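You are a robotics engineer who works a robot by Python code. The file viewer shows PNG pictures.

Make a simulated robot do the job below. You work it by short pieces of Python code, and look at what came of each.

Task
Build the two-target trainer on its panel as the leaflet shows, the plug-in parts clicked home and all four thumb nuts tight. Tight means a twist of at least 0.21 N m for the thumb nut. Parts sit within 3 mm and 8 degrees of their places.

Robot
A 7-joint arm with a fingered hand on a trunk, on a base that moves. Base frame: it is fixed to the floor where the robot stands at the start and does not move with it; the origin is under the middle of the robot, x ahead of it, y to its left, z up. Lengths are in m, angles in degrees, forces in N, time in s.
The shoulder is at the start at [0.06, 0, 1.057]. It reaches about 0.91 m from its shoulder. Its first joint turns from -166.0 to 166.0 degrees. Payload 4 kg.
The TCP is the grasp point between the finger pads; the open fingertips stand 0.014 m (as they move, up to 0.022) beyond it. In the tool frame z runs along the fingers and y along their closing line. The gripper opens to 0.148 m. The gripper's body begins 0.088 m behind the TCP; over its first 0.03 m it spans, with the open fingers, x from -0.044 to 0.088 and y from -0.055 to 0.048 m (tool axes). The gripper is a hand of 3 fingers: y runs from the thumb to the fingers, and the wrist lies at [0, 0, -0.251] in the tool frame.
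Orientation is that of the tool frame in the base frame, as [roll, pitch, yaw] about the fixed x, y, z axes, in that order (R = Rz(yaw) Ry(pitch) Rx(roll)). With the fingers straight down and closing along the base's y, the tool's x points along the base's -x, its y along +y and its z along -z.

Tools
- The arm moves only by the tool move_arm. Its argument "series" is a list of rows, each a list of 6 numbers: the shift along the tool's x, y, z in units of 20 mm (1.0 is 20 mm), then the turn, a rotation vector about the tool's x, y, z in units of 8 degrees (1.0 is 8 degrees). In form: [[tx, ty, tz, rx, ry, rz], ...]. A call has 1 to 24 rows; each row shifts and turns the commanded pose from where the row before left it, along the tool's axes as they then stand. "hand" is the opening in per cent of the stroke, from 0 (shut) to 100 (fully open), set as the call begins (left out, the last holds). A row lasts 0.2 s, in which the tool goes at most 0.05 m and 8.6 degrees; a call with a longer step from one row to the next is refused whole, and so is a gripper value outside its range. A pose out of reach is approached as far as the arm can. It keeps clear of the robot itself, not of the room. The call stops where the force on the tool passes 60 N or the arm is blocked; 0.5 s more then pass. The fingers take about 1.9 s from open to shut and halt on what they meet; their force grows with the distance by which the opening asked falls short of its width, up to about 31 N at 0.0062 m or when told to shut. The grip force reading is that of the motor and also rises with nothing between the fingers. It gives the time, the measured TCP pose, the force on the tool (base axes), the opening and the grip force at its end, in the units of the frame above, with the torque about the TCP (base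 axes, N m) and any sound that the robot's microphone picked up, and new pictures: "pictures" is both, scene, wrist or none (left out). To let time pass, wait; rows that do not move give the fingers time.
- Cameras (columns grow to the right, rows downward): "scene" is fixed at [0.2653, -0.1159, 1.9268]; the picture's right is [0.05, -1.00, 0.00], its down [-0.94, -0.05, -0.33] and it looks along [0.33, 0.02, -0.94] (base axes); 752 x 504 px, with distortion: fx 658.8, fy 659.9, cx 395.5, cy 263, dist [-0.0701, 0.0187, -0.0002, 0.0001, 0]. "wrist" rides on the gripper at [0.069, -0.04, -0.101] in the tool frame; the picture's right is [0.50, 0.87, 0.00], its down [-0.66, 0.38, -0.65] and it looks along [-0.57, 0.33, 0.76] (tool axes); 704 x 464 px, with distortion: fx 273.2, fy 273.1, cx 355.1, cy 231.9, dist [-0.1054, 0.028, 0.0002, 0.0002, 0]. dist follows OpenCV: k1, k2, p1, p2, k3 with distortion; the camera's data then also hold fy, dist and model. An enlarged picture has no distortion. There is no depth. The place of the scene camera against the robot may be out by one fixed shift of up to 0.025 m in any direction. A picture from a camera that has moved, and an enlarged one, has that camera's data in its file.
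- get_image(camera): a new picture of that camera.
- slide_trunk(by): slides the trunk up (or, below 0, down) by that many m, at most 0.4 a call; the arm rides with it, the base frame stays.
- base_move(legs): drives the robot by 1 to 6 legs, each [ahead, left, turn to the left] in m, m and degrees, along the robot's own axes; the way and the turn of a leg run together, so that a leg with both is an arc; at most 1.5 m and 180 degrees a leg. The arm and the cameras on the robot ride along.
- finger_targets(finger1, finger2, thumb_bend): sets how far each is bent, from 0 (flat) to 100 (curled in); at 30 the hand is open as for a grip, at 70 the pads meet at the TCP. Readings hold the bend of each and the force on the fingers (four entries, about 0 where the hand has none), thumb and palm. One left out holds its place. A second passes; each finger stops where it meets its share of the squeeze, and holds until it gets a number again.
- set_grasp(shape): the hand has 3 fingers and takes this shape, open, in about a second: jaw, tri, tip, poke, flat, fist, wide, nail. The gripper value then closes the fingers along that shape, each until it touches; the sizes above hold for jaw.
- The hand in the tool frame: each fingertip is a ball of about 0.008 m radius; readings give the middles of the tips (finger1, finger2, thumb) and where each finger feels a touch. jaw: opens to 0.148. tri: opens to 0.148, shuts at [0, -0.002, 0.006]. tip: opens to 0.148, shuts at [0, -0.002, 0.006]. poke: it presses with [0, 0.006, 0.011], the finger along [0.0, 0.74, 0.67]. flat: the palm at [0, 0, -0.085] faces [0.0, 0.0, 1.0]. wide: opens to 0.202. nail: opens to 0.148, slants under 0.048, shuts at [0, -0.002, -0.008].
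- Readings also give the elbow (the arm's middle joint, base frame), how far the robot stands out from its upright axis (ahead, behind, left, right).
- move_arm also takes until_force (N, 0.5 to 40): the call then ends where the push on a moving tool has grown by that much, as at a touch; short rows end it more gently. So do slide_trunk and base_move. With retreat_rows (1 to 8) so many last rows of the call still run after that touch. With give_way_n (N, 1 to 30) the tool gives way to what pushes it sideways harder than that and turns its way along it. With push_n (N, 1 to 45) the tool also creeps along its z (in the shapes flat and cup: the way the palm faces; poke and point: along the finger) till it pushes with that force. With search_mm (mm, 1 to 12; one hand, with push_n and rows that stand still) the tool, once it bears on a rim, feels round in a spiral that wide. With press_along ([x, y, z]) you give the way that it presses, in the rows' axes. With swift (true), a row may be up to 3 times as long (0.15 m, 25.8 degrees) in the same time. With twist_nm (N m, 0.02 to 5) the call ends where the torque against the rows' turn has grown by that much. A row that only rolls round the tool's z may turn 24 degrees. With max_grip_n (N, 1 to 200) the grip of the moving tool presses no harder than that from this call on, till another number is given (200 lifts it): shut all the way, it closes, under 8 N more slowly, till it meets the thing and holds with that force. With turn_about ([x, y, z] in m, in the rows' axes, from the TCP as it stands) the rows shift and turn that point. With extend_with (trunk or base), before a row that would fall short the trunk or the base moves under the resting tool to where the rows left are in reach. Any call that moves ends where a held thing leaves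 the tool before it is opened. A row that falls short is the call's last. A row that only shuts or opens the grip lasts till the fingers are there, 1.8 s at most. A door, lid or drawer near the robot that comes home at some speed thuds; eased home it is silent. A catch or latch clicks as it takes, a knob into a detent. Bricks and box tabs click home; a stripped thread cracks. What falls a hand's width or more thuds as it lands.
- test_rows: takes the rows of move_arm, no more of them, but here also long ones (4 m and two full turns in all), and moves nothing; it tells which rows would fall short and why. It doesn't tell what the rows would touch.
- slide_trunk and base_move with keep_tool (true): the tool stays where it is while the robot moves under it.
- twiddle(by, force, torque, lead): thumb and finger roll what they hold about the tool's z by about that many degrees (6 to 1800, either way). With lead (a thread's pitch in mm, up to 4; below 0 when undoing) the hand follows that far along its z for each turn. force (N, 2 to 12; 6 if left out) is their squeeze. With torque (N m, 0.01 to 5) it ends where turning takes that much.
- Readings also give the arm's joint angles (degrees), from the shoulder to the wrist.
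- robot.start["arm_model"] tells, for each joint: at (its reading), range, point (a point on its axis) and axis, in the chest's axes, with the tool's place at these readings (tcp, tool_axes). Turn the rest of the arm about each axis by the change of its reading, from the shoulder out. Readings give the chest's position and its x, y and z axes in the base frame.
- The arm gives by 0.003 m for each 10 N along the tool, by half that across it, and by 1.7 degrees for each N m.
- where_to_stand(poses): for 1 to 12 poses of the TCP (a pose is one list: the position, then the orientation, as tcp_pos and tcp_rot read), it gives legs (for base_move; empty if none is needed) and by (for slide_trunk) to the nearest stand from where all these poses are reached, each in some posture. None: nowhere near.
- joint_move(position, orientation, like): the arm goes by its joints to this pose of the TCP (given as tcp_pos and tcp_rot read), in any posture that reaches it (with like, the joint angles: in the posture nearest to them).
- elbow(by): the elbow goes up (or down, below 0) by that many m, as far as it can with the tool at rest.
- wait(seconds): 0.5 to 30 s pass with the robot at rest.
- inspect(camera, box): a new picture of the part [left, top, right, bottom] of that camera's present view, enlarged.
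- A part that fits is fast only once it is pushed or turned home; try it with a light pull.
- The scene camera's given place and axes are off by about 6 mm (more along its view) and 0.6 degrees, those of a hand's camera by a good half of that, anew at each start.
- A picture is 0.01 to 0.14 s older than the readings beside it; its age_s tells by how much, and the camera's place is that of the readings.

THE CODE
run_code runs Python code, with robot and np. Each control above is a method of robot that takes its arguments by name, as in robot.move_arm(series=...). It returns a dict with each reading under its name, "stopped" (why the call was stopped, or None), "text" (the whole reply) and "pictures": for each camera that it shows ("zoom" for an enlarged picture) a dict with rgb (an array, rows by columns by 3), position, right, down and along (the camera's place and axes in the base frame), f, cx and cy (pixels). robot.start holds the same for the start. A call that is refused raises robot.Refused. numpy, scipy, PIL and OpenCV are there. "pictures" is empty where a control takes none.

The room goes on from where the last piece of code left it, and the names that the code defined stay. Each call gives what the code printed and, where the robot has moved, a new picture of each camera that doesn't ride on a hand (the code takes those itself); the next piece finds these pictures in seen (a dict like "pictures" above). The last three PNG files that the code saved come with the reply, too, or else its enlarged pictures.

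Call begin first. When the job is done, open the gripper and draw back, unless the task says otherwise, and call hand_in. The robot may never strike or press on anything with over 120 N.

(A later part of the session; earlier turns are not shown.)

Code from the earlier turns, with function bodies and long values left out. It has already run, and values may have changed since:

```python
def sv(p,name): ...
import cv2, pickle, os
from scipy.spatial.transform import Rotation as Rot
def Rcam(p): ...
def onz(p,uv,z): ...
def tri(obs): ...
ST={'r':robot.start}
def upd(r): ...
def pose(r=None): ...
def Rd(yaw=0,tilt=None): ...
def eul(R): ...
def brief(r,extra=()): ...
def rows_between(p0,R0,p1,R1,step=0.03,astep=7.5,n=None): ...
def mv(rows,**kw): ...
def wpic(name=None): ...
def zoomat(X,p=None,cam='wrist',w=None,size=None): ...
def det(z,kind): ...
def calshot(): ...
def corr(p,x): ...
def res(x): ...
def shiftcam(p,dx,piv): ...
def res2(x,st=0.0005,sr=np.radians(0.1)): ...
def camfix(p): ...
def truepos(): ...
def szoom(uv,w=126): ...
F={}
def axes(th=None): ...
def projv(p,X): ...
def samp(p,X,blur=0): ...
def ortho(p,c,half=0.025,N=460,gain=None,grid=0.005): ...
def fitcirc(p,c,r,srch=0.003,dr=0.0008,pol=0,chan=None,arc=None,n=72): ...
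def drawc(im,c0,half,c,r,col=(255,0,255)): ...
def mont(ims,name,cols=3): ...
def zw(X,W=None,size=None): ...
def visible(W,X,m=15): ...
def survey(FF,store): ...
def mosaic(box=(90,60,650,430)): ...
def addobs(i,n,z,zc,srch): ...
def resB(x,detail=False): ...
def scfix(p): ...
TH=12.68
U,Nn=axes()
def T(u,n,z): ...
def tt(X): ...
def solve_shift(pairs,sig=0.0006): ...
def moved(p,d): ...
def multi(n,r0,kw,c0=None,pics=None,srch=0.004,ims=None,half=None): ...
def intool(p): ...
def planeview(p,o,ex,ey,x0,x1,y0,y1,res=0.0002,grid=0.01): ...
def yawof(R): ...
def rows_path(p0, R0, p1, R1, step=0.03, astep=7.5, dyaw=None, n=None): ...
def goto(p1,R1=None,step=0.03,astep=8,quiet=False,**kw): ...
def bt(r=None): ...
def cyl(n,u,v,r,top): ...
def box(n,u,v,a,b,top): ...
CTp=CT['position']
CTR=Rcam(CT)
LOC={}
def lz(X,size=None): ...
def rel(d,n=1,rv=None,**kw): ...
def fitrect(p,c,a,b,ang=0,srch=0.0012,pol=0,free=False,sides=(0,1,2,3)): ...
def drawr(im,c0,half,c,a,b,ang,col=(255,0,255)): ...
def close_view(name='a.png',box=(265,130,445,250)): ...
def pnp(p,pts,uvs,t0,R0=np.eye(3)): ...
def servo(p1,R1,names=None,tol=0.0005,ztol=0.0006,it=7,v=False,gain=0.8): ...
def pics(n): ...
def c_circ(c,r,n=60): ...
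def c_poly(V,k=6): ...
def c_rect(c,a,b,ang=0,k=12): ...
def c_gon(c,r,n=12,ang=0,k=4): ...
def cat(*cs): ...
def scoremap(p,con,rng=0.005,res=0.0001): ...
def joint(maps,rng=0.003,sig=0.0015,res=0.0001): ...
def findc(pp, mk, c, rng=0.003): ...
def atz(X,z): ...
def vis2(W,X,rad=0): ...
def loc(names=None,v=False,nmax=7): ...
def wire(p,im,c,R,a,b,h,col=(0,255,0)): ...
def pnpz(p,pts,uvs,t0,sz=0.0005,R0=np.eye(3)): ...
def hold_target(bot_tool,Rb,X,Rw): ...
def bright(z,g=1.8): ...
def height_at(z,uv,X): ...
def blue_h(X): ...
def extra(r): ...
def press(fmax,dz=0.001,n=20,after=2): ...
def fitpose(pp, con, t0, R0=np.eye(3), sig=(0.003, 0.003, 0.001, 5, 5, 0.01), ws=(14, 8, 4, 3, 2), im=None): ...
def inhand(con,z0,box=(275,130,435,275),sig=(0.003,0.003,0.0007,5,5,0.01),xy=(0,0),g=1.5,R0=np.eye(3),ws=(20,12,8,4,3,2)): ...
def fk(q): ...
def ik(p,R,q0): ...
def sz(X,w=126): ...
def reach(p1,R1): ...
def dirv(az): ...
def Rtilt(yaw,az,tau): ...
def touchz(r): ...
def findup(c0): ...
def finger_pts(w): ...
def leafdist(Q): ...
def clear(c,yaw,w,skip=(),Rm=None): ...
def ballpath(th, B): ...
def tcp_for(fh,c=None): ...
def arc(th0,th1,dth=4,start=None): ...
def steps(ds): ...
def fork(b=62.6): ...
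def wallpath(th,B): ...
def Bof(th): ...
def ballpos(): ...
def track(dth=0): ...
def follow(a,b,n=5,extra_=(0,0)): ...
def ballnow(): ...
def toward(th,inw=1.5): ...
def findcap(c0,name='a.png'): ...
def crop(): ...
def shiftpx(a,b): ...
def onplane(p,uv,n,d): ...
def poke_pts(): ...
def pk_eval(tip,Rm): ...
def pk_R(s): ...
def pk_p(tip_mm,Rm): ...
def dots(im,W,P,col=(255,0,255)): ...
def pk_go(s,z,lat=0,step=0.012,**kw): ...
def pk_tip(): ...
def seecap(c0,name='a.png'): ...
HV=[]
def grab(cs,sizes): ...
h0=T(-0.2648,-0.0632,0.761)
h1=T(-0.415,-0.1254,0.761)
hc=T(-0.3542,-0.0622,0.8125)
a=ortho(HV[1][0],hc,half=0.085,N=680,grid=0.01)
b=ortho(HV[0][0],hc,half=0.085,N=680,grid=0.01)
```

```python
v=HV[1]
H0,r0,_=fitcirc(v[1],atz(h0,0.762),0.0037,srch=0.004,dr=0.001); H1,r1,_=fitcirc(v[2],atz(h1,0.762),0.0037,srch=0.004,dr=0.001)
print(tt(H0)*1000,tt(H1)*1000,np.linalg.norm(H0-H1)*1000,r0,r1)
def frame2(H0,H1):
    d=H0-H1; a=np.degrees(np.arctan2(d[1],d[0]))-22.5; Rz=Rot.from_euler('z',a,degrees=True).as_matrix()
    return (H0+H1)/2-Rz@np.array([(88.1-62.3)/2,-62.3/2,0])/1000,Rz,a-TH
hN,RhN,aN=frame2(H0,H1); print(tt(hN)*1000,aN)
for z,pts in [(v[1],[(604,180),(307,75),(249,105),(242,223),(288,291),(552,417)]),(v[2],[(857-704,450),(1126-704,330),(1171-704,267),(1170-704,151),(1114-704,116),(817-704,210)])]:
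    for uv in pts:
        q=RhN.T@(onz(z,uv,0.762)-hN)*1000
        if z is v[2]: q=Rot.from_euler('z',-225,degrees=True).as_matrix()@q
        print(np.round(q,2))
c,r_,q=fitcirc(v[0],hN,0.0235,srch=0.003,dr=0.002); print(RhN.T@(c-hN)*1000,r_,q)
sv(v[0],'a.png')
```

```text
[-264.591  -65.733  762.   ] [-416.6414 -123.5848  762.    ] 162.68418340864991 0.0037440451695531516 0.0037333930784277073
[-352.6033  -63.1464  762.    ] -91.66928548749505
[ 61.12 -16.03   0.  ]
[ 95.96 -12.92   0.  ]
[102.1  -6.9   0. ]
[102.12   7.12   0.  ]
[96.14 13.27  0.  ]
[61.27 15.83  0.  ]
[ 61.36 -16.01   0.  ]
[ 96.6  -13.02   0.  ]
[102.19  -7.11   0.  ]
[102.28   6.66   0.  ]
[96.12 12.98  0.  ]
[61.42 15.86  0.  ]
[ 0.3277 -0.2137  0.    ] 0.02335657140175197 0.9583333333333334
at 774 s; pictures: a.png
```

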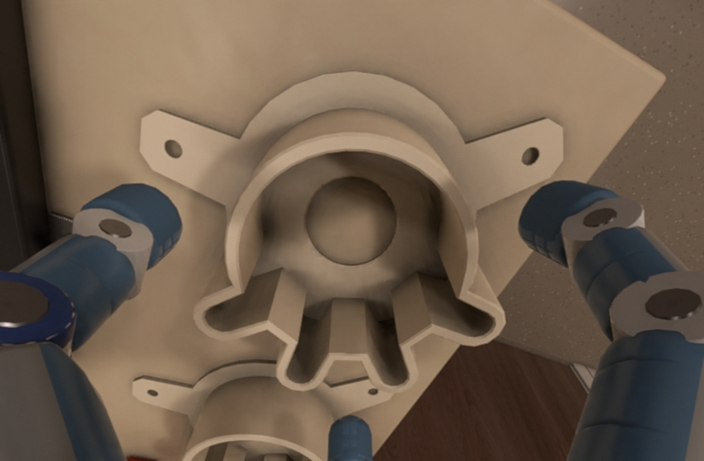

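```python
def c_poly(pts,ds=0.003,z=0):
    P=[];N_=[]
    for a,b in zip(pts[:-1],pts[1:]):
        a=np.array(a,float);b=np.array(b,float); L=np.linalg.norm(b-a); e=(b-a)/L; n=max(2,int(L/ds))
        for s in (np.arange(n)+0.5)/n:
            if 0.0008<s*L<L-0.0008: P.append(np.r_[a+(b-a)*s,z]); N_.append([e[1],-e[0],0])
    return np.array(P),np.array(N_)
def rotc(con,deg):
    Rz=Rot.from_euler('z',deg,degrees=True).as_matrix(); return con[0]@Rz.T,con[1]@Rz.T
LUG=cat(c_poly(np.array([(61.3,-16),(96.15,-13),(102.15,-7),(102.15,7),(96.15,13),(61.3,16)])/1000,0.002),c_circ([0.0881,0,0],0.00375,30))
HOUS=cat(LUG,rotc(LUG,225),c_circ([0,0,0],0.0234,40))
Rh=Rd(TH-7.5-1.67)
p0=LOC['p']; rel(atz(hN,0.835)-p0,n=3,rv=Rot.from_matrix(Rh@LOC['R'].T).as_rotvec(),rest=1)
def hviews(t,R):
    W=wpic(); return [zw(t+R@np.array(c),W,s) for c,s in [((0.083,0,0),0.05),((-0.0587,-0.0587,0),0.05),((0,0,0),0.07)]]
def hfit(t,R,sig=(0.003,0.003,0.002,1,1,2),ws=(25,14,8,4,3,2),name='a.png'):
    W=wpic(); Wc=camfix(W); zs=[zw(t+R@np.array(c),W,s) for c,s in [((0.083,0,0),0.05),((-0.0587,-0.0587,0),0.05),((0,0,0),0.07)]]
    t2,R2,q=fitpose(zs,HOUS,t,R,sig=sig,ws=ws)
    Rt=Rcam(Wc)@CTR.T; pt=Wc['position']-Rt@CTp
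    if name:
        ims=[]
        for z in zs:
            im=bright(z,1.1).copy(); dots(im,z,HOUS[0]@R2.T+t2); ims.append(cv2.resize(im,None,fx=0.66,fy=0.66,interpolation=cv2.INTER_AREA))
        mont(ims,name)
    return Rt.T@(t2-pt),Rt.T@R2,q,t2,R2
ti,Ri,q,t2,R2=hfit(hN,RhN); print(np.round(ti*1000,2),Rot.from_matrix(Ri).as_euler('xyz',degrees=True),q,tt(t2)*1000)
wpic('w.png')
```

```text
[-0.67 -0.29 74.77] [179.383    0.3732 -97.5311] 0.30303030303030304 [-351.5488  -64.2775  761.3999]
at 775 s; pictures: scene, a.png, w.png
```

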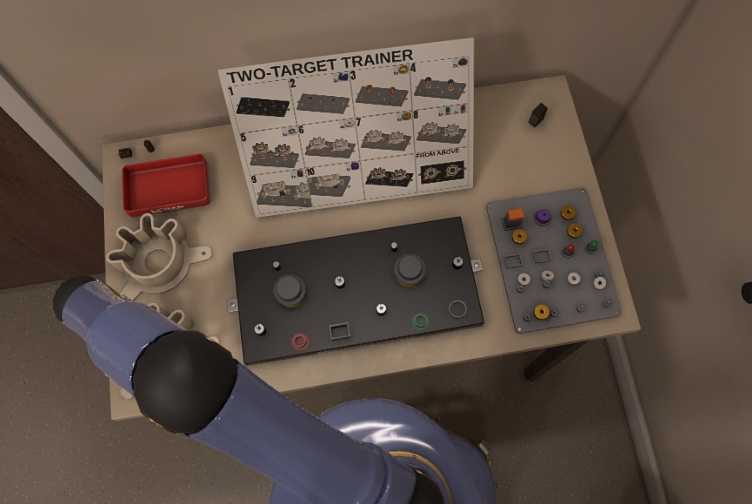

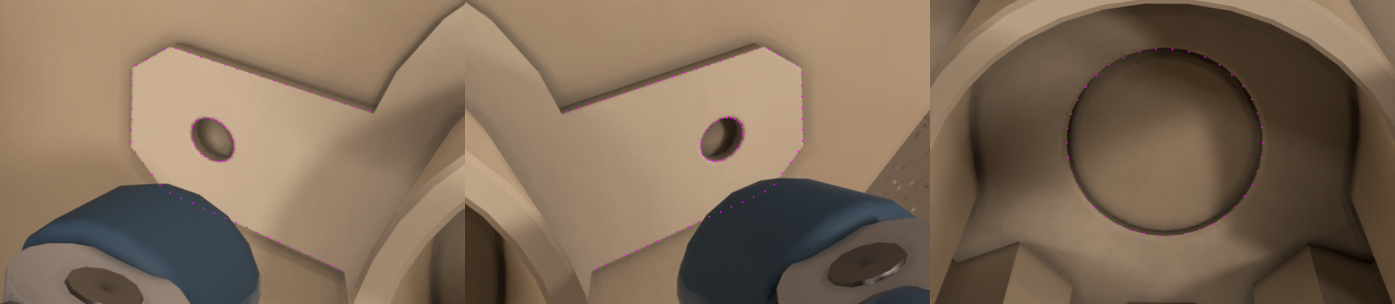

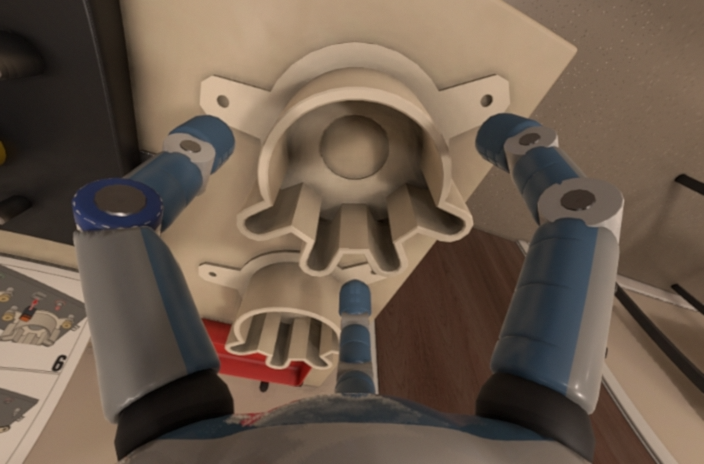

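```python
p,R=pose(); r=rel(R@(ti-np.array([0,0,0.040])),n=7,rest=1,until_force=4); bt(r)
ti,Ri,q,t2,R2=hfit(t2,R2,name=None); print(np.round(ti*1000,2),Rot.from_matrix(Ri).as_euler('xyz',degrees=True),q,tt(t2)*1000)
wpic('w0.png')
r=mv([[0]*6]*3,hand=55,max_grip_n=6); bt(r)
r=mv([[0]*6]*3,hand=0,max_grip_n=16); bt(r); print(r['finger forces'],r['fingertips'])
ti,Ri,q,t2,R2=hfit(t2,R2); print(np.round(ti*1000,2),Rot.from_matrix(Ri).as_euler('xyz',degrees=True),q,tt(t2)*1000)
wpic('w.png')
```

```text
t=776.9 T=[-353.5  -63.7  801.5] yaw-TH=-9.1 tilt=(-0.3,0.0) F=(-0.2,0.4,0.1) Tq=[0.02, 0.01, 0.0] w=0.1178 g=0.1 q7=-32.8 stop=None
[-0.73 -1.32 39.78] [179.3361   0.3914 -97.525 ] 0.20707070707070707 [-352.2242  -62.4164  760.856 ]
t=778.3 T=[-353.8  -63.7  801.4] yaw-TH=-9.1 tilt=(-0.4,0.1) F=(-0.3,-0.9,-0.2) Tq=[0.08, 0.05, 0.01] w=0.0967 g=5.4 q7=-32.9 stop=stopped in row 1: the held thing left the tool; the commanded pose is now the measured one | mean force: [-0.01, 0.2, 0.11] | touch: [[0.0431, 0.0255, 0.0061], [-0.0438, 0.0238, 0.0058], [-0.001, -0.0515, 0.0055]] | stopped in row 1: the held thing left the tool; the commanded pose is now the measured one
t=779.1 T=[-353.7  -63.7  801.2] yaw-TH=-9.0 tilt=(-0.4,-0.0) F=(0.1,-0.0,-0.3) Tq=[0.12, 0.03, 0.02] w=0.0939 g=16.0 q7=-32.9 stop=None | mean force: [-0.4, 0.08, 0.05] | touch: [[0.0428, 0.0232, 0.0058], [-0.0439, 0.024, 0.0054], [-0.0006, -0.051, 0.0064]]
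[15.3, 16.0, 0.0, 0.0, 13.1, 0.0] [[0.048, 0.0255, 0.0061], [-0.0481, 0.0265, 0.007], [-0.0003, -0.0571, 0.006]]
[-1.22 -0.33 39.46] [179.2321   0.5842 -97.3783] 0.27441077441077444 [-352.4109  -62.2925  761.3825]
at 779 s; pictures: scene, w0.png, a.png, w.png
```

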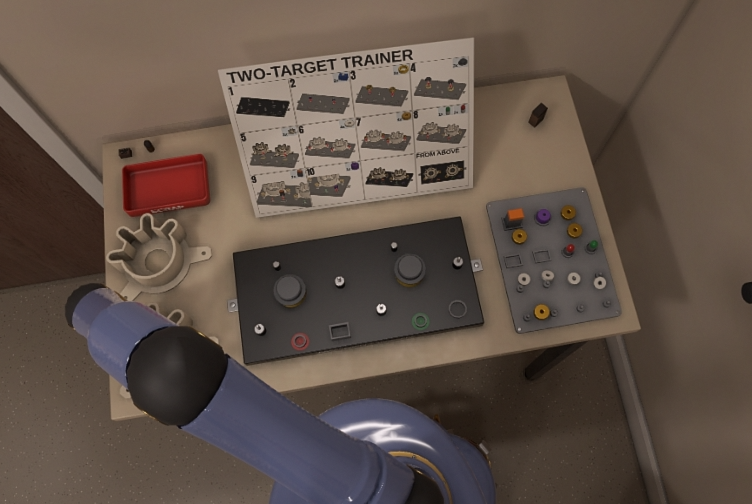

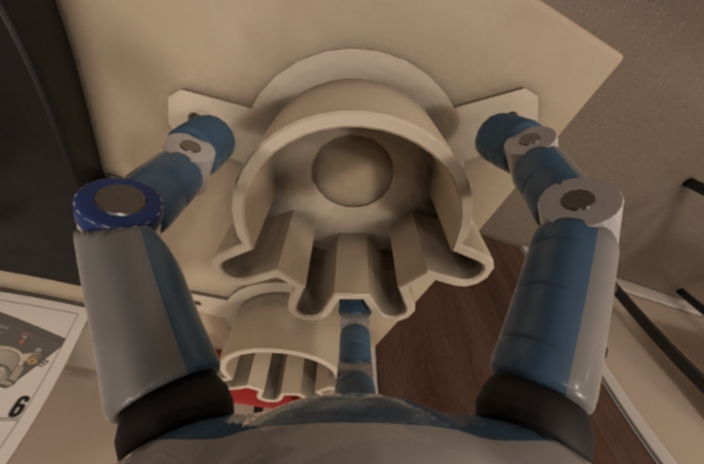

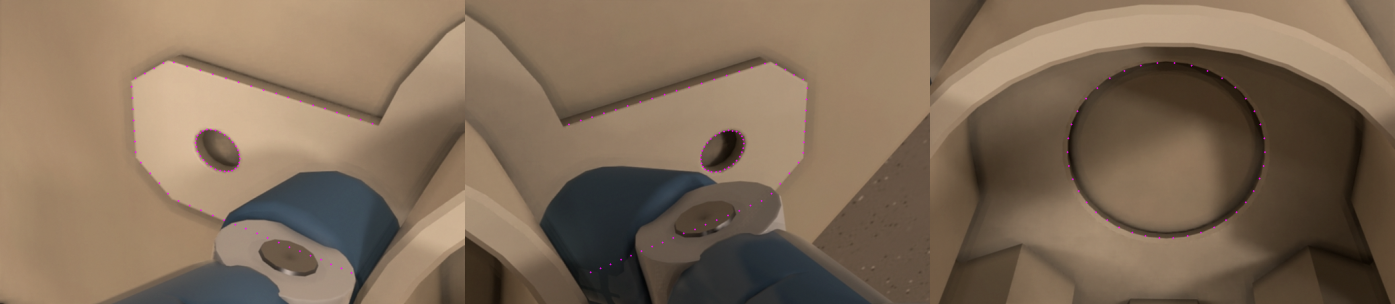

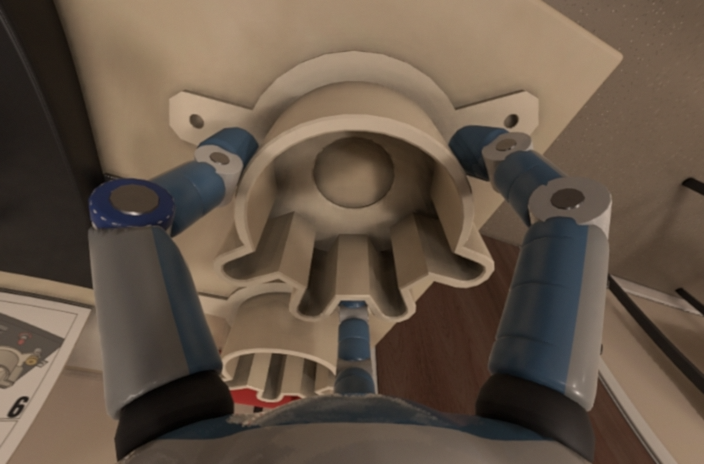

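```python
def hheld(name='a.png'):
    global ti,Ri
    p,R=pose(); ti,Ri,q,t2,R2=hfit(p+R@ti,R@Ri,name=name); print('held',np.round(ti*1000,2),Rot.from_matrix(Ri).as_euler('xyz',degrees=True).round(2),round(q,2))
r=rel([0,0,0.01],n=3,rest=2); bt(r); hheld(None)
r=rel([0,0,0.066],n=8,rest=2); bt(r); hheld()
```

```text
t=780.3 T=[-353.1  -64.1  812.4] yaw-TH=-9.1 tilt=(-0.2,-0.1) F=(-1.0,-0.3,-1.2) Tq=[-0.01, 0.0, -0.01] w=0.0935 g=16.3 q7=-32.9 stop=None | mean force: [-0.08, 0.0, -1.87] | touch: [[0.0427, 0.025, 0.0051], [-0.0438, 0.0243, 0.0055], [-0.0008, -0.0506, 0.0059]]
held [-1.16 -0.39 40.64] [177.49   1.5  -97.36] 0.26
t=782.3 T=[-353.6  -65.2  876.7] yaw-TH=-9.1 tilt=(-0.2,-0.1) F=(0.1,0.2,-1.6) Tq=[-0.02, 0.01, 0.02] w=0.0935 g=15.5 q7=-32.4 stop=None | mean force: [0.22, -0.09, -1.1] | touch: [[0.0405, 0.026, 0.0059], [-0.046, 0.0248, 0.0063], [-0.0008, -0.0497, 0.0059]]
held [-0.68 -2.02 40.93] [176.01   0.75 -97.89] 0.14
at 782 s; pictures: scene, a.png
```

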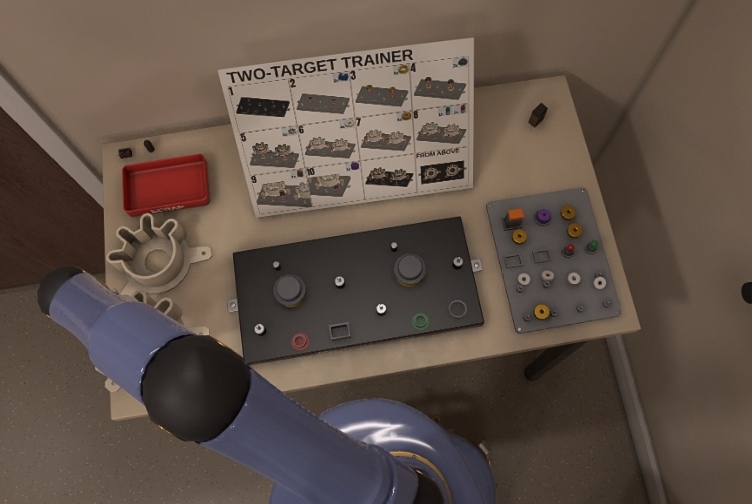

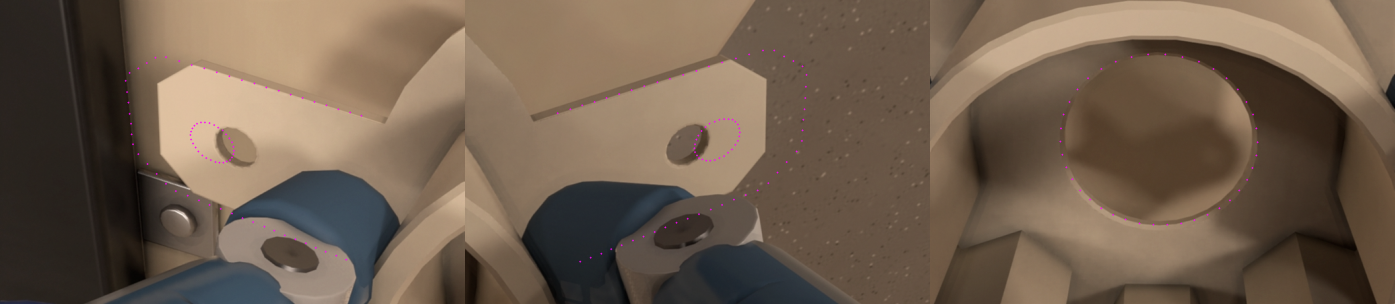

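```python
W=wpic('w0.png'); Wc=camfix(W); p,R=pose()
zs=[zw(p+R@(ti+[0,0,0.006])+R@Ri@np.array(c),W,s) for c,s in [((0.083,0,0),0.06),((-0.0587,-0.0587,0),0.06),((0,0,0),0.08)]]
r=rel([0,0,-0.055],n=3); bt(r)
W2=wpic('w.png')
r2=rel([0,0,-0.022],n=5,until_force=3); bt(r2)
Rt=Rcam(Wc)@CTR.T; pt=Wc['position']-Rt@CTp
for dz in [0.004,0.007,0.010,0.013]:
    t2,R2,q=fitpose(zs,HOUS,pt+Rt@(np.array([-0.001,-0.001,0.040+dz])),Rt@Ri,sig=(0.003,0.003,0.004,3,3,2),ws=(30,20,14,8,4,3,2))
    print(dz,np.round(Rt.T@(t2-pt)*1000,1),Rot.from_matrix(Rt.T@R2).as_euler('xyz',degrees=True).round(1),round(q,2))
wpic('w2.png')
```

```text
t=783.4 T=[-354.7  -65.   820.4] yaw-TH=-9.1 tilt=(-0.2,-0.1) F=(-0.1,-0.1,-1.9) Tq=[-0.04, 0.02, -0.01] w=0.0934 g=16.1 q7=-32.0 stop=None | touch: [[0.04, 0.0258, 0.0061], [-0.0464, 0.025, 0.006], [-0.0006, -0.0506, 0.0058]]
t=784.9 T=[-353.9  -64.7  809.5] yaw-TH=-9.1 tilt=(-0.1,0.0) F=(0.1,0.2,0.7) Tq=[-0.09, -0.01, -0.03] w=0.0932 g=16.3 q7=-32.0 stop=stopped in row 5: the force on the tool changed by as much as was asked; the commanded pose now lies on the row's line, as far along as the tool got | touch: [[0.0398, 0.0252, 0.0072], [-0.0457, 0.0267, 0.0063], [-0.0011, -0.0505, 0.0063]] | stopped in row 5: the force on the tool changed by as much as was asked; the commanded pose now lies on the row's line, as far along as the tool got
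0.004 [-3.9 -0.3 47.5] [179.3   0.3 -97.6] 0.28
0.007 [-3.9 -0.3 47.5] [179.3   0.3 -97.6] 0.28
0.01 [-3.9 -0.3 47.5] [179.3   0.3 -97.6] 0.28
0.013 [-3.9 -0.3 47.5] [179.3   0.3 -97.6] 0.28
at 785 s; pictures: scene, w0.png, w.png, w2.png
```

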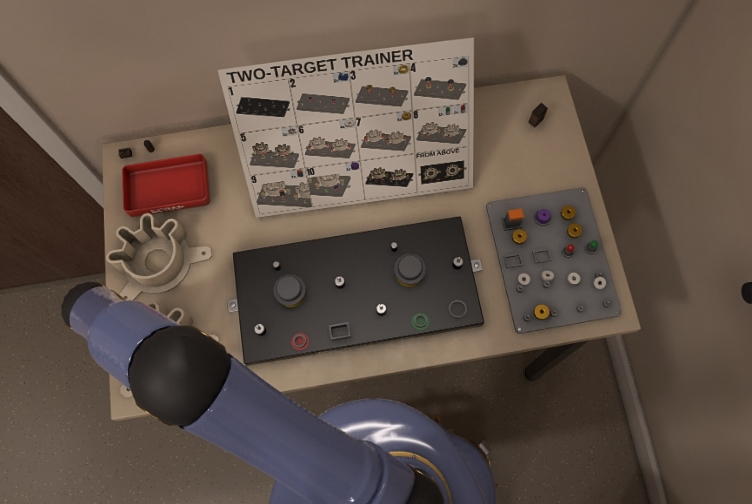

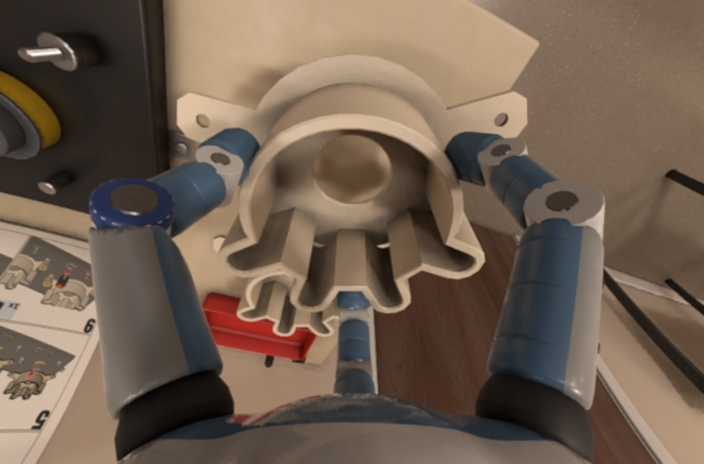

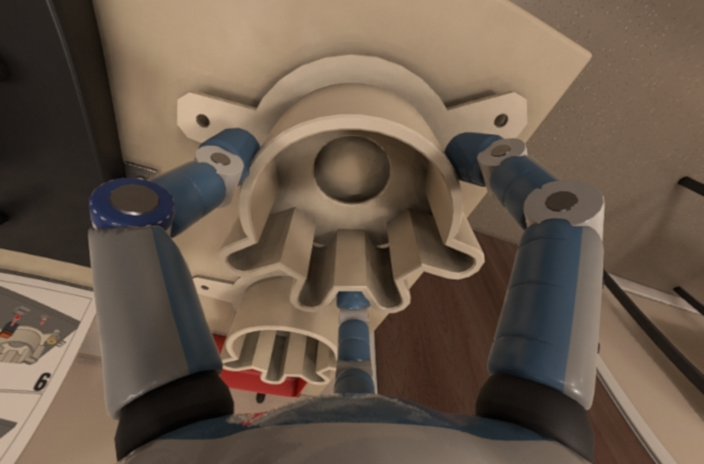

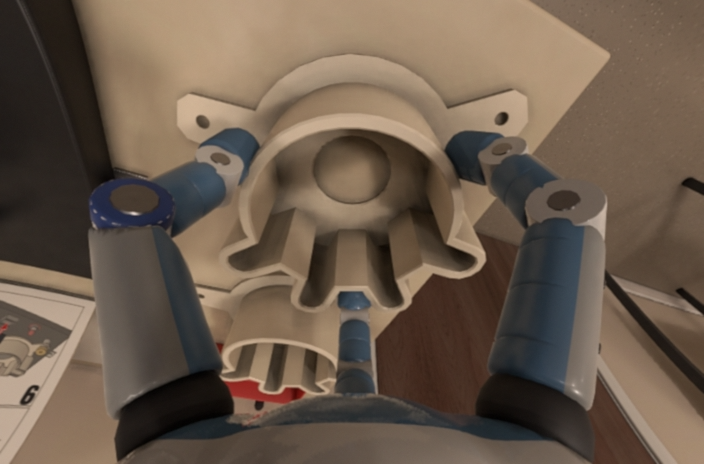

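```python
RI0=Rot.from_euler('xyz',[180,0,-97.5],degrees=True).as_matrix()
def hheld(name=None,dzs=(0,0.003,0.007),tag=''):
    global ti,Ri
    W=wpic(); Wc=camfix(W); Rt=Rcam(Wc)@CTR.T; pt=Wc['position']-Rt@CTp
    zs=[zw(pt+Rt@(ti+Ri@np.array(c)),W,s) for c,s in [((0.083,0,0),0.055),((-0.0587,-0.0587,0),0.055),((0,0,0),0.075)]]
    best=None
    for dz in dzs:
        t2,R2,q=fitpose(zs,HOUS,pt+Rt@(ti+[0,0,dz]),Rt@Ri,sig=(0.003,0.003,0.004,3,3,2),ws=(26,14,8,4,3,2))
        if best is None or q>best[2]: best=(t2,R2,q)
        if q>0.255: break
    t2,R2,q=best; ti=Rt.T@(t2-pt); Ri=Rt.T@R2
    if name:
        ims=[]
        for z in zs:
            im=bright(z,1.1).copy(); dots(im,z,HOUS[0]@R2.T+t2); ims.append(cv2.resize(im,None,fx=0.66,fy=0.66,interpolation=cv2.INTER_AREA))
        mont(ims,name)
    print(tag,'held',np.round(ti*1000,2),Rot.from_matrix(Ri@RI0.T).as_rotvec(degrees=True).round(2),round(q,2),'z %.1f'%(pt[2]*1000),ST['r']['finger forces'],ST['r']['width'])
    return pt,Rt
r=mv([[0]*6]*3,hand=78); ti=np.array([-0.0039,-0.0003,0.0475]); Ri=RI0.copy()
hheld()
p,R=pose(); r=rel(R@(ti-np.array([0,0,0.039])),n=3,rest=1); hheld()
r=mv([[0]*6]*4,hand=0,max_grip_n=16); hheld(tag='grip')
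r=rel([0,0,0.005],n=2,rest=1); hheld(tag='up5')
r=upd(robot.wait(seconds=2)); hheld(tag='wait')
for k in range(2):
    r=rel([0,0,0.008],n=1); hheld(tag='up8')
hheld('a.png')
```

```text
held [-3.81 -0.15 47.19] [ 0.46  0.66 -0.57] 0.22 z 807.9 [0.0, 0.0, 0.1, 0.0, 0.0, 0.0] 0.1126
 held [-1.15 -0.48 41.82] [ 0.71 -1.67 -0.24] 0.14 z 800.2 [0.1, 0.0, 0.0, 0.0, 0.1, 0.0] 0.1126
grip held [ 0.   -2.33 39.05] [ 0.6   0.68 -1.18] 0.28 z 800.2 [14.0, 13.9, 0.1, 0.1, 13.0, 0.0] 0.0937
up5 held [ 0.12 -2.37 40.21] [ 1.63  2.27 -1.23] 0.27 z 803.4 [14.0, 13.8, 0.0, 0.0, 12.9, 0.1] 0.0937
wait held [ 0.01 -2.37 40.26] [ 1.66  2.13 -1.17] 0.28 z 803.3 [14.1, 14.0, 0.1, 0.0, 12.8, 0.0] 0.0939
up8 held [ 0.03 -2.36 40.26] [ 1.68  2.12 -1.18] 0.27 z 811.6 [14.0, 14.1, 0.0, 0.0, 12.8, 0.1] 0.0939
up8 held [ 0.02 -2.4  40.28] [ 1.63  2.1  -1.19] 0.28 z 819.9 [14.1, 14.2, 0.0, 0.1, 12.8, 0.0] 0.0939
 held [ 0.02 -2.39 40.28] [ 1.63  2.08 -1.2 ] 0.27 z 819.9 [14.1, 14.2, 0.0, 0.1, 12.8, 0.0] 0.0939
at 794 s; pictures: scene, a.png
```

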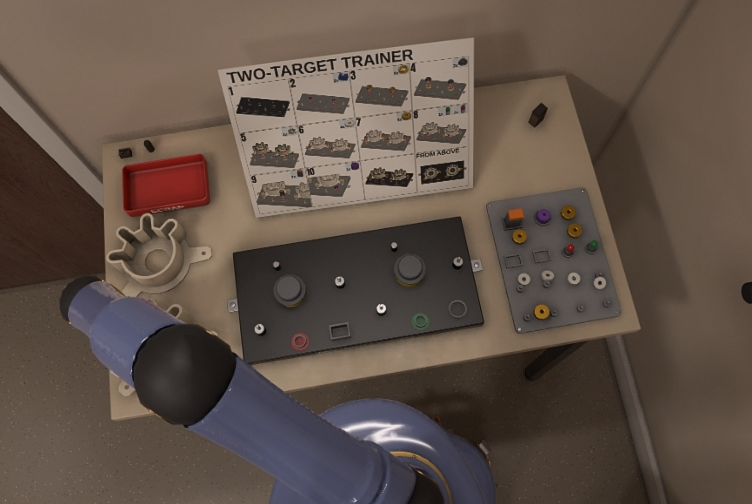

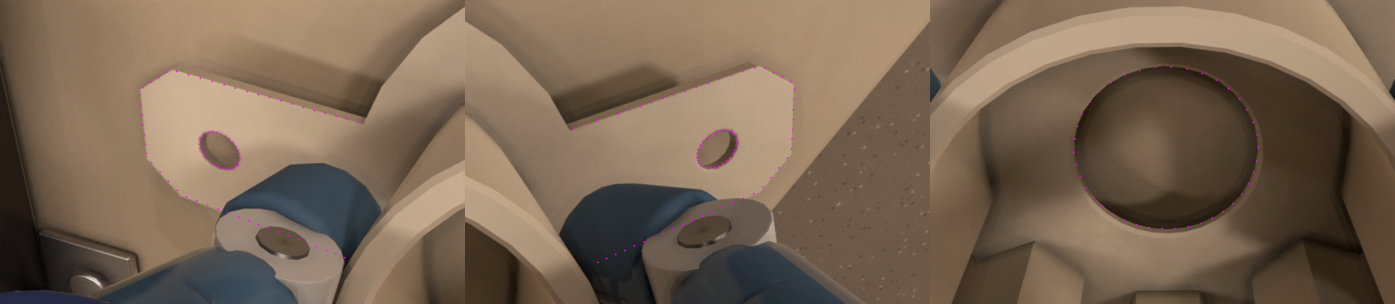

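```python
r=rel([0,0,-0.012],n=2); hheld(tag='down')
r=rel(U*0.024,n=8,rest=2); hheld(tag='horiz 8 rows')
r=rel(-U*0.024,n=3); hheld(tag='horiz 3 rows')
r=mv([[0]*6]*8); hheld(tag='still 8 rows')
r=rel([0,0,0.032],n=4); hheld(tag='up 4 rows')
r=rel([0,0,-0.032],n=4); hheld(tag='down 4 rows')
hheld('b.png')
```

```text
down held [ 0.02 -2.37 40.27] [ 1.69  2.16 -1.2 ] 0.27 z 809.0 [14.0, 14.2, 0.0, 0.0, 12.8, 0.0] 0.0939
horiz 8 rows held [ 0.13 -2.2  40.31] [ 1.73  2.23 -1.44] 0.27 z 810.0 [14.9, 14.2, 0.0, 0.1, 12.6, 0.0] 0.0939
horiz 3 rows held [ 0.05 -2.17 40.28] [ 1.64  2.22 -1.37] 0.27 z 807.2 [14.4, 14.9, 0.1, 0.0, 12.6, 0.0] 0.0939
still 8 rows held [-0.  -2.1 40.3] [ 1.69  2.2  -1.22] 0.26 z 807.1 [14.1, 15.1, 0.1, 0.1, 12.6, 0.0] 0.0939
up 4 rows held [ 0.05 -2.14 40.29] [ 1.59  2.06 -1.3 ] 0.27 z 842.2 [14.1, 14.9, 0.0, 0.0, 12.7, 0.0] 0.0939
down 4 rows held [ 0.02 -2.15 40.29] [ 1.66  2.23 -1.33] 0.27 z 808.6 [13.9, 14.8, 0.1, 0.1, 12.8, 0.1] 0.0939
 held [ 0.02 -2.16 40.29] [ 1.64  2.24 -1.34] 0.27 z 808.6 [13.9, 14.8, 0.1, 0.1, 12.8, 0.1] 0.0939
at 802 s; pictures: scene, b.png
```

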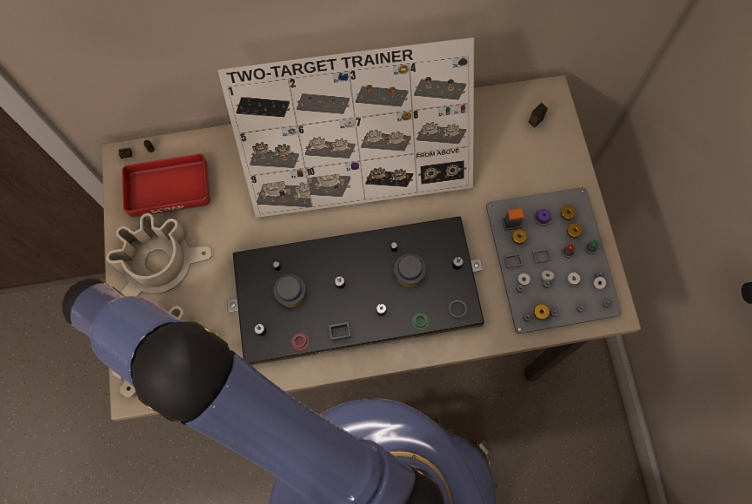

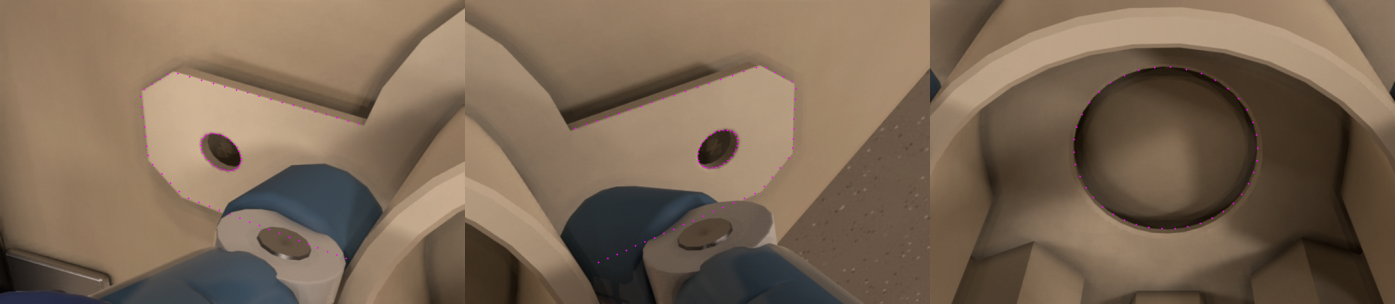

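```python
for k in range(4):
    r=rel([0,0,0.0165],n=3); hheld(tag='up')
    if ti[2]>0.043: break
hheld('a.png'); bt(r)
```

```text
up held [ 0.13 -2.27 40.33] [ 1.61  2.12 -1.58] 0.28 z 825.2 [14.4, 14.0, 0.0, 0.0, 13.1, 0.0] 0.0939
up held [ 0.16 -2.25 40.29] [ 1.62  2.04 -1.61] 0.26 z 842.0 [14.3, 14.0, 0.0, 0.0, 13.1, 0.0] 0.0939
up held [ 0.11 -2.24 39.12] [ 0.68  0.51 -1.62] 0.25 z 858.8 [14.3, 14.0, 0.0, 0.0, 13.1, 0.1] 0.0939
up held [ 0.05 -2.11 39.12] [ 0.7   0.52 -1.48] 0.25 z 875.1 [13.8, 14.7, 0.0, 0.0, 12.6, 0.1] 0.0939
 held [ 0.05 -2.12 39.11] [ 0.69  0.52 -1.48] 0.26 z 875.1 [13.8, 14.7, 0.0, 0.0, 12.6, 0.1] 0.0939
t=805.9 T=[-352.8  -62.4  875.6] yaw-TH=-9.1 tilt=(-0.2,-0.1) F=(-0.2,0.0,-2.0) Tq=[-0.02, 0.03, 0.0] w=0.0939 g=15.8 q7=-31.7 stop=None | touch: [[0.0446, 0.0237, 0.0057], [-0.0413, 0.0238, 0.006], [-0.002, -0.0526, 0.0066]]
at 806 s; pictures: scene, a.png
```

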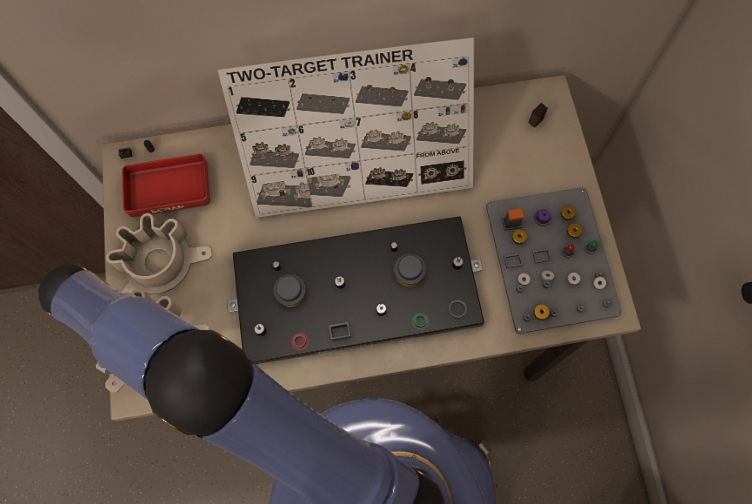

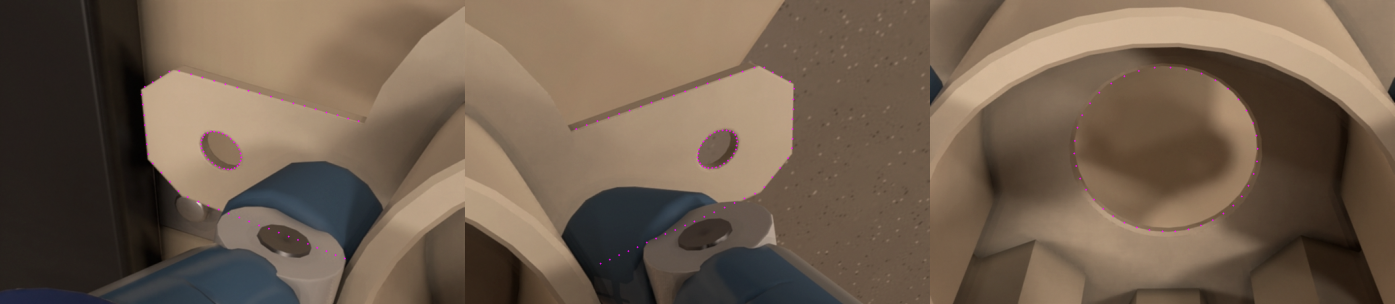

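```python
def c_arc(c,r,a0,a1,n):
    a=np.radians(np.linspace(a0,a1,n)); E=np.c_[np.cos(a),np.sin(a),0*a]; return np.array(c)+r*E,E
HOUS=cat(LUG,rotc(LUG,225),c_arc([0,0,0],0.0234,210,375,24),c_arc([0,0,0],0.0234,70,155,8),c_arc([0,0,-0.004],0.0234,70,155,8))
hheld()
Rp=Rd(TH-7.5)
for u,n in [(-300,-45),(-245,-25),(-190,-10),(-135,0),(-80,0),(-25,0),(30,0),(70,0),(107.6,0)]:
    r=goto(T(u/1000,n/1000,0.873),Rp,step=0.012,quiet=True); hheld(tag=str(u))
    if ti[2]>0.043: break
hheld('a.png'); bt(r); wpic('w.png')
```

```text
held [ 0.07 -2.09 39.11] [ 0.75  0.52 -1.47] 0.25 z 875.1 [13.8, 14.7, 0.0, 0.0, 12.6, 0.1] 0.0939
-300 held [ 0.07 -2.1  39.09] [ 0.8   0.48 -1.5 ] 0.24 z 871.4 [13.6, 14.7, 0.0, 0.1, 12.7, 0.0] 0.0939
-245 held [ 0.04 -2.14 39.12] [ 0.78  0.52 -1.55] 0.25 z 874.9 [13.5, 14.7, 0.0, 0.0, 12.7, 0.1] 0.0938
-190 held [ 0.1  -2.36 39.11] [ 0.73  0.47 -1.79] 0.26 z 873.8 [13.8, 14.7, 0.0, 0.1, 13.9, 0.1] 0.0937
-135 held [ 0.08 -2.38 39.17] [ 0.73  0.5  -1.86] 0.26 z 873.2 [13.9, 14.5, 0.0, 0.0, 13.9, 0.0] 0.0936
-80 held [-0.16 -2.45 39.16] [ 0.7   0.72 -1.52] 0.25 z 870.3 [13.5, 14.7, 0.0, 0.0, 14.8, 0.0] 0.0936
-25 held [-0.09 -2.45 39.15] [ 0.62  0.7  -1.77] 0.25 z 873.8 [14.1, 14.9, 0.0, 0.0, 14.6, 0.0] 0.0935
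30 held [-0.09 -2.44 39.16] [ 0.65  0.68 -1.82] 0.25 z 873.3 [14.1, 14.7, 0.0, 0.0, 14.6, 0.1] 0.0935
70 held [-0.08 -2.45 39.17] [ 0.66  0.71 -1.89] 0.24 z 871.3 [14.0, 14.8, 0.1, 0.0, 14.6, 0.1] 0.0935
107.6 held [-0.13 -2.44 39.25] [ 0.5   0.7  -1.97] 0.26 z 870.9 [13.9, 14.8, 0.0, 0.0, 14.5, 0.0] 0.0935
 held [-0.13 -2.43 39.25] [ 0.51  0.7  -1.97] 0.26 z 870.9 [13.9, 14.8, 0.0, 0.0, 14.5, 0.0] 0.0935
t=818.3 T=[106.6  -0.7 871.7] yaw-TH=-7.3 tilt=(0.3,-0.2) F=(-0.5,-0.3,-2.1) Tq=[0.02, 0.01, -0.02] w=0.0935 g=16.0 q7=-98.7 stop=None | touch: [[0.0442, 0.0247, 0.0056], [-0.0414, 0.024, 0.0054], [-0.0007, -0.0532, 0.0059]]
at 818 s; pictures: scene, a.png, w.png
```

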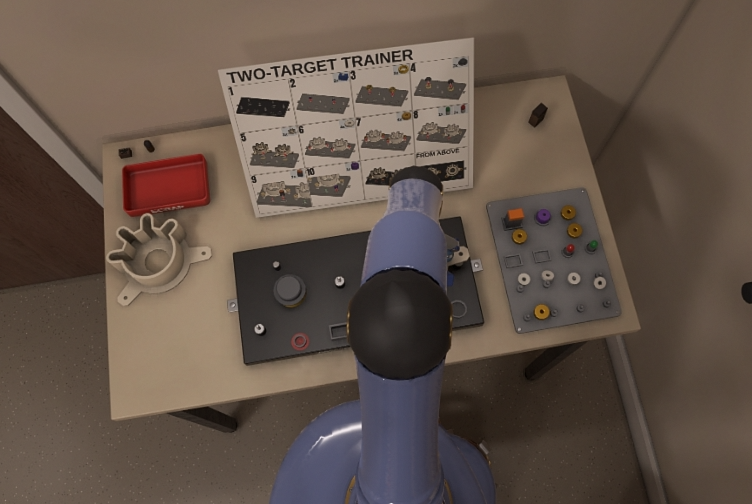

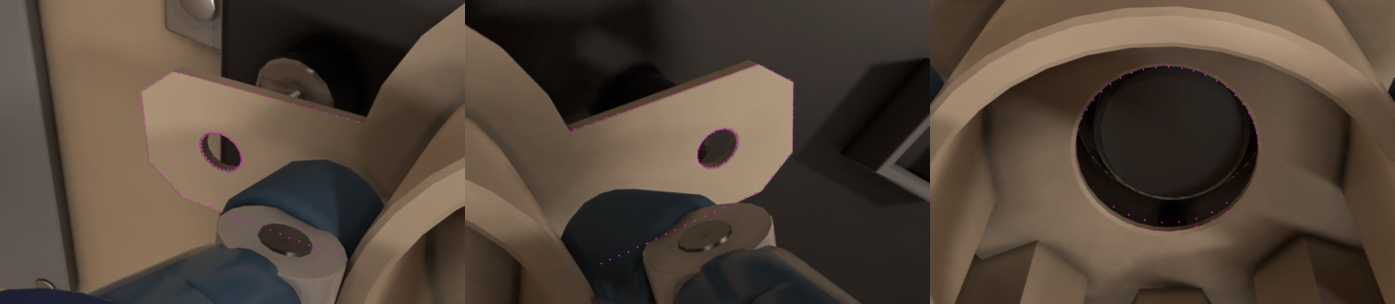

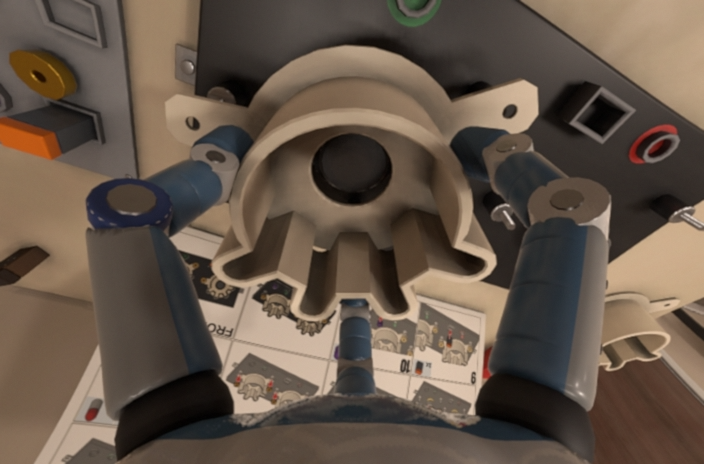

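```python
def htarget(sa,sb,ztop):
    c,Rz,_=frame2(atz(F[sa],ztop),atz(F[sb],ztop)); Rw=Rz@Ri.T; return c-Rw@ti,Rw
NM=['green','sockG','rect','red','sockR','st1','sp1','st2','sp2','nest','nest1','w1']
pt,Rw=htarget('s4top','s3top',0.8275); print(tt(pt),Rw[:,2]@U,Rw[:,2]@Nn,yawof(Rw)-TH)
loc(NM,v=True)
rel(pt-LOC['p'],n=2,rv=Rot.from_matrix(Rw@LOC['R'].T).as_rotvec(),rest=1)
hheld()
pt,Rw=htarget('s4top','s3top',0.8258)
servo(pt,Rw,NM,it=4,v=True)
def holeview(sa,sb,name='a.png'):
    ims=[]
    for s in (sa,sb):
        z=lz(atz(F[s],0.823),0.028); im=bright(z,1.3).copy(); dots(im,z,c_circ(atz(F[s],0.820),0.003,24)[0],(0,255,0))
        dots(im,z,(HOUS[0]@Ri.T+ti)@LOC['R'].T+LOC['p']); ims.append(im)
    mont(ims,name)
    for s,h in ((sa,(0.0881,0,-0.004)),(sb,(-0.0623,-0.0623,-0.004))):
        X=LOC['p']+LOC['R']@(ti+Ri@np.array(h)); print(s,np.round((tt(X)-tt(atz(F[s],0.82)))*1000,2))
holeview('s4top','s3top')
```

```text
[ 0.1056 -0.0003  0.8668] -0.006958092092610072 0.01330862366578861 -9.479486351228458
loc [107.12  -0.07 871.23] yaw -7.18 tilt 0.28 -0.25 ['sockG:0.29', 'green:0.27', 'st2:0.44', 'sp2:0.48', 'rect:0.64', 'nest1:0.40', 'sockR:0.78', 'red:0.64'] d [-1.5 -0.2  0.3]
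 held [-0.14 -2.45 39.24] [ 0.49  0.7  -1.99] 0.26 z 866.3 [13.8, 14.7, 0.0, 0.1, 14.6, 0.0] 0.0935
loc [105.93  -0.71 866.69] yaw -9.55 tilt -0.51 0.78 ['green:0.23', 'st2:0.36', 'sp2:0.34', 'rect:0.63', 'nest1:0.52', 'sockR:0.76', 'red:0.63'] d [ 0.1 -1.   0.4]
loc [105.95  -0.86 865.76] yaw -9.63 tilt -0.55 0.82 ['st2:0.30', 'sp2:0.33', 'rect:0.68', 'nest1:0.36', 'sockR:0.78', 'red:0.65'] d [-1.5 -0.4 -0. ]
loc [104.59  -0.43 865.17] yaw -9.55 tilt -0.45 0.79 ['sockG:0.19', 'green:0.20', 'st2:0.43', 'sp2:0.37', 'rect:0.78', 'nest1:0.59', 'sockR:0.80', 'red:0.62'] d [-0.   0.8 -1.1]
loc [105.64  -0.12 865.33] yaw -9.53 tilt -0.52 0.83 ['st2:0.42', 'sp2:0.35', 'rect:0.59', 'nest1:0.47', 'sockR:0.82', 'red:0.66'] d [-0.5  0.5  0.8]
servo 3 [-0.11 -0.19 -0.27] ang 0.16 ['st2:0.42', 'sp2:0.35', 'rect:0.59', 'nest1:0.47', 'sockR:0.82', 'red:0.66']
s4top [0.03 0.21 1.84]
s3top [-0.05  0.25  2.16]
at 821 s; pictures: scene, a.png
```

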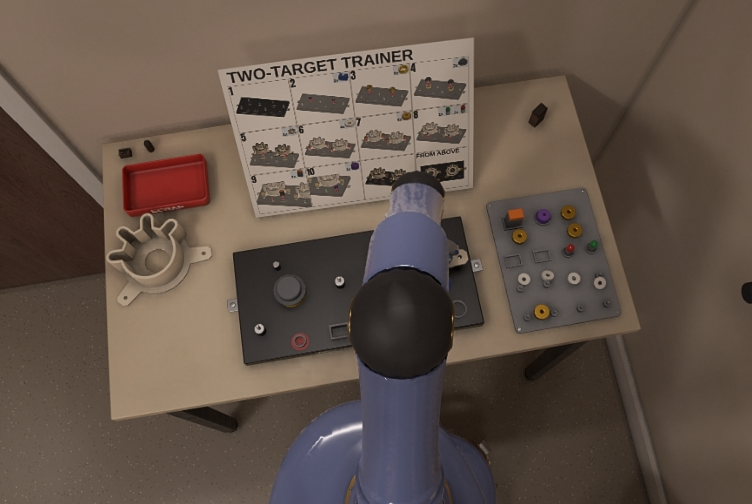

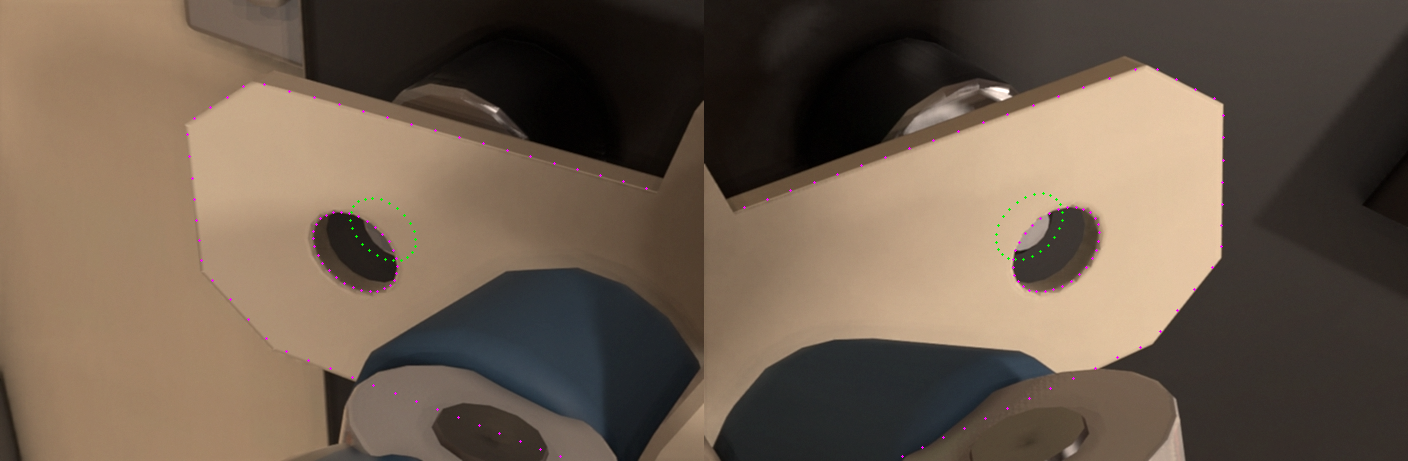

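```python
f0=np.array(mv([[0]*6]*3)['mean force']); print(f0)
for k in range(4):
    r=rel([0,0,-0.0015],rest=2); print(np.round(tt(r['tcp_pos'])*1000,1),np.round(np.array(r['mean force'])-f0,2),r['torque'])
    if r['mean force'][2]-f0[2]>2: break
hheld(); loc(NM,v=True); holeview('s4top','s3top')
```

```text
[-0.19  0.16 -1.74]
[105.5  -0.4 864.1] [ 0.01 -0.06 -0.31] [-0.02, 0.01, 0.01]
[105.6  -0.5 863.2] [ 0.24  0.06 -0.18] [0.03, 0.07, 0.01]
[106.1  -1.2 860.9] [ 0.2  -0.16 -0.17] [-0.03, 0.01, -0.02]
[104.5  -0.3 859.8] [-0.12 -0.39 -0.37] [-0.04, 0.0, 0.02]
 held [-0.18 -2.51 39.3 ] [ 0.52  0.74 -1.94] 0.26 z 858.7 [13.6, 14.9, 0.1, 0.0, 15.0, 0.0] 0.0936
loc [105.48   0.11 858.73] yaw -9.58 tilt -0.47 0.80 ['st2:0.43', 'sp2:0.35', 'rect:0.68', 'nest1:0.48', 'sockR:0.62', 'red:0.58'] d [-1.1  0.1  0. ]
s4top [-0.02  0.27 -4.7 ]
s3top [-0.23  0.61 -4.5 ]
at 824 s; pictures: scene, a.png
```

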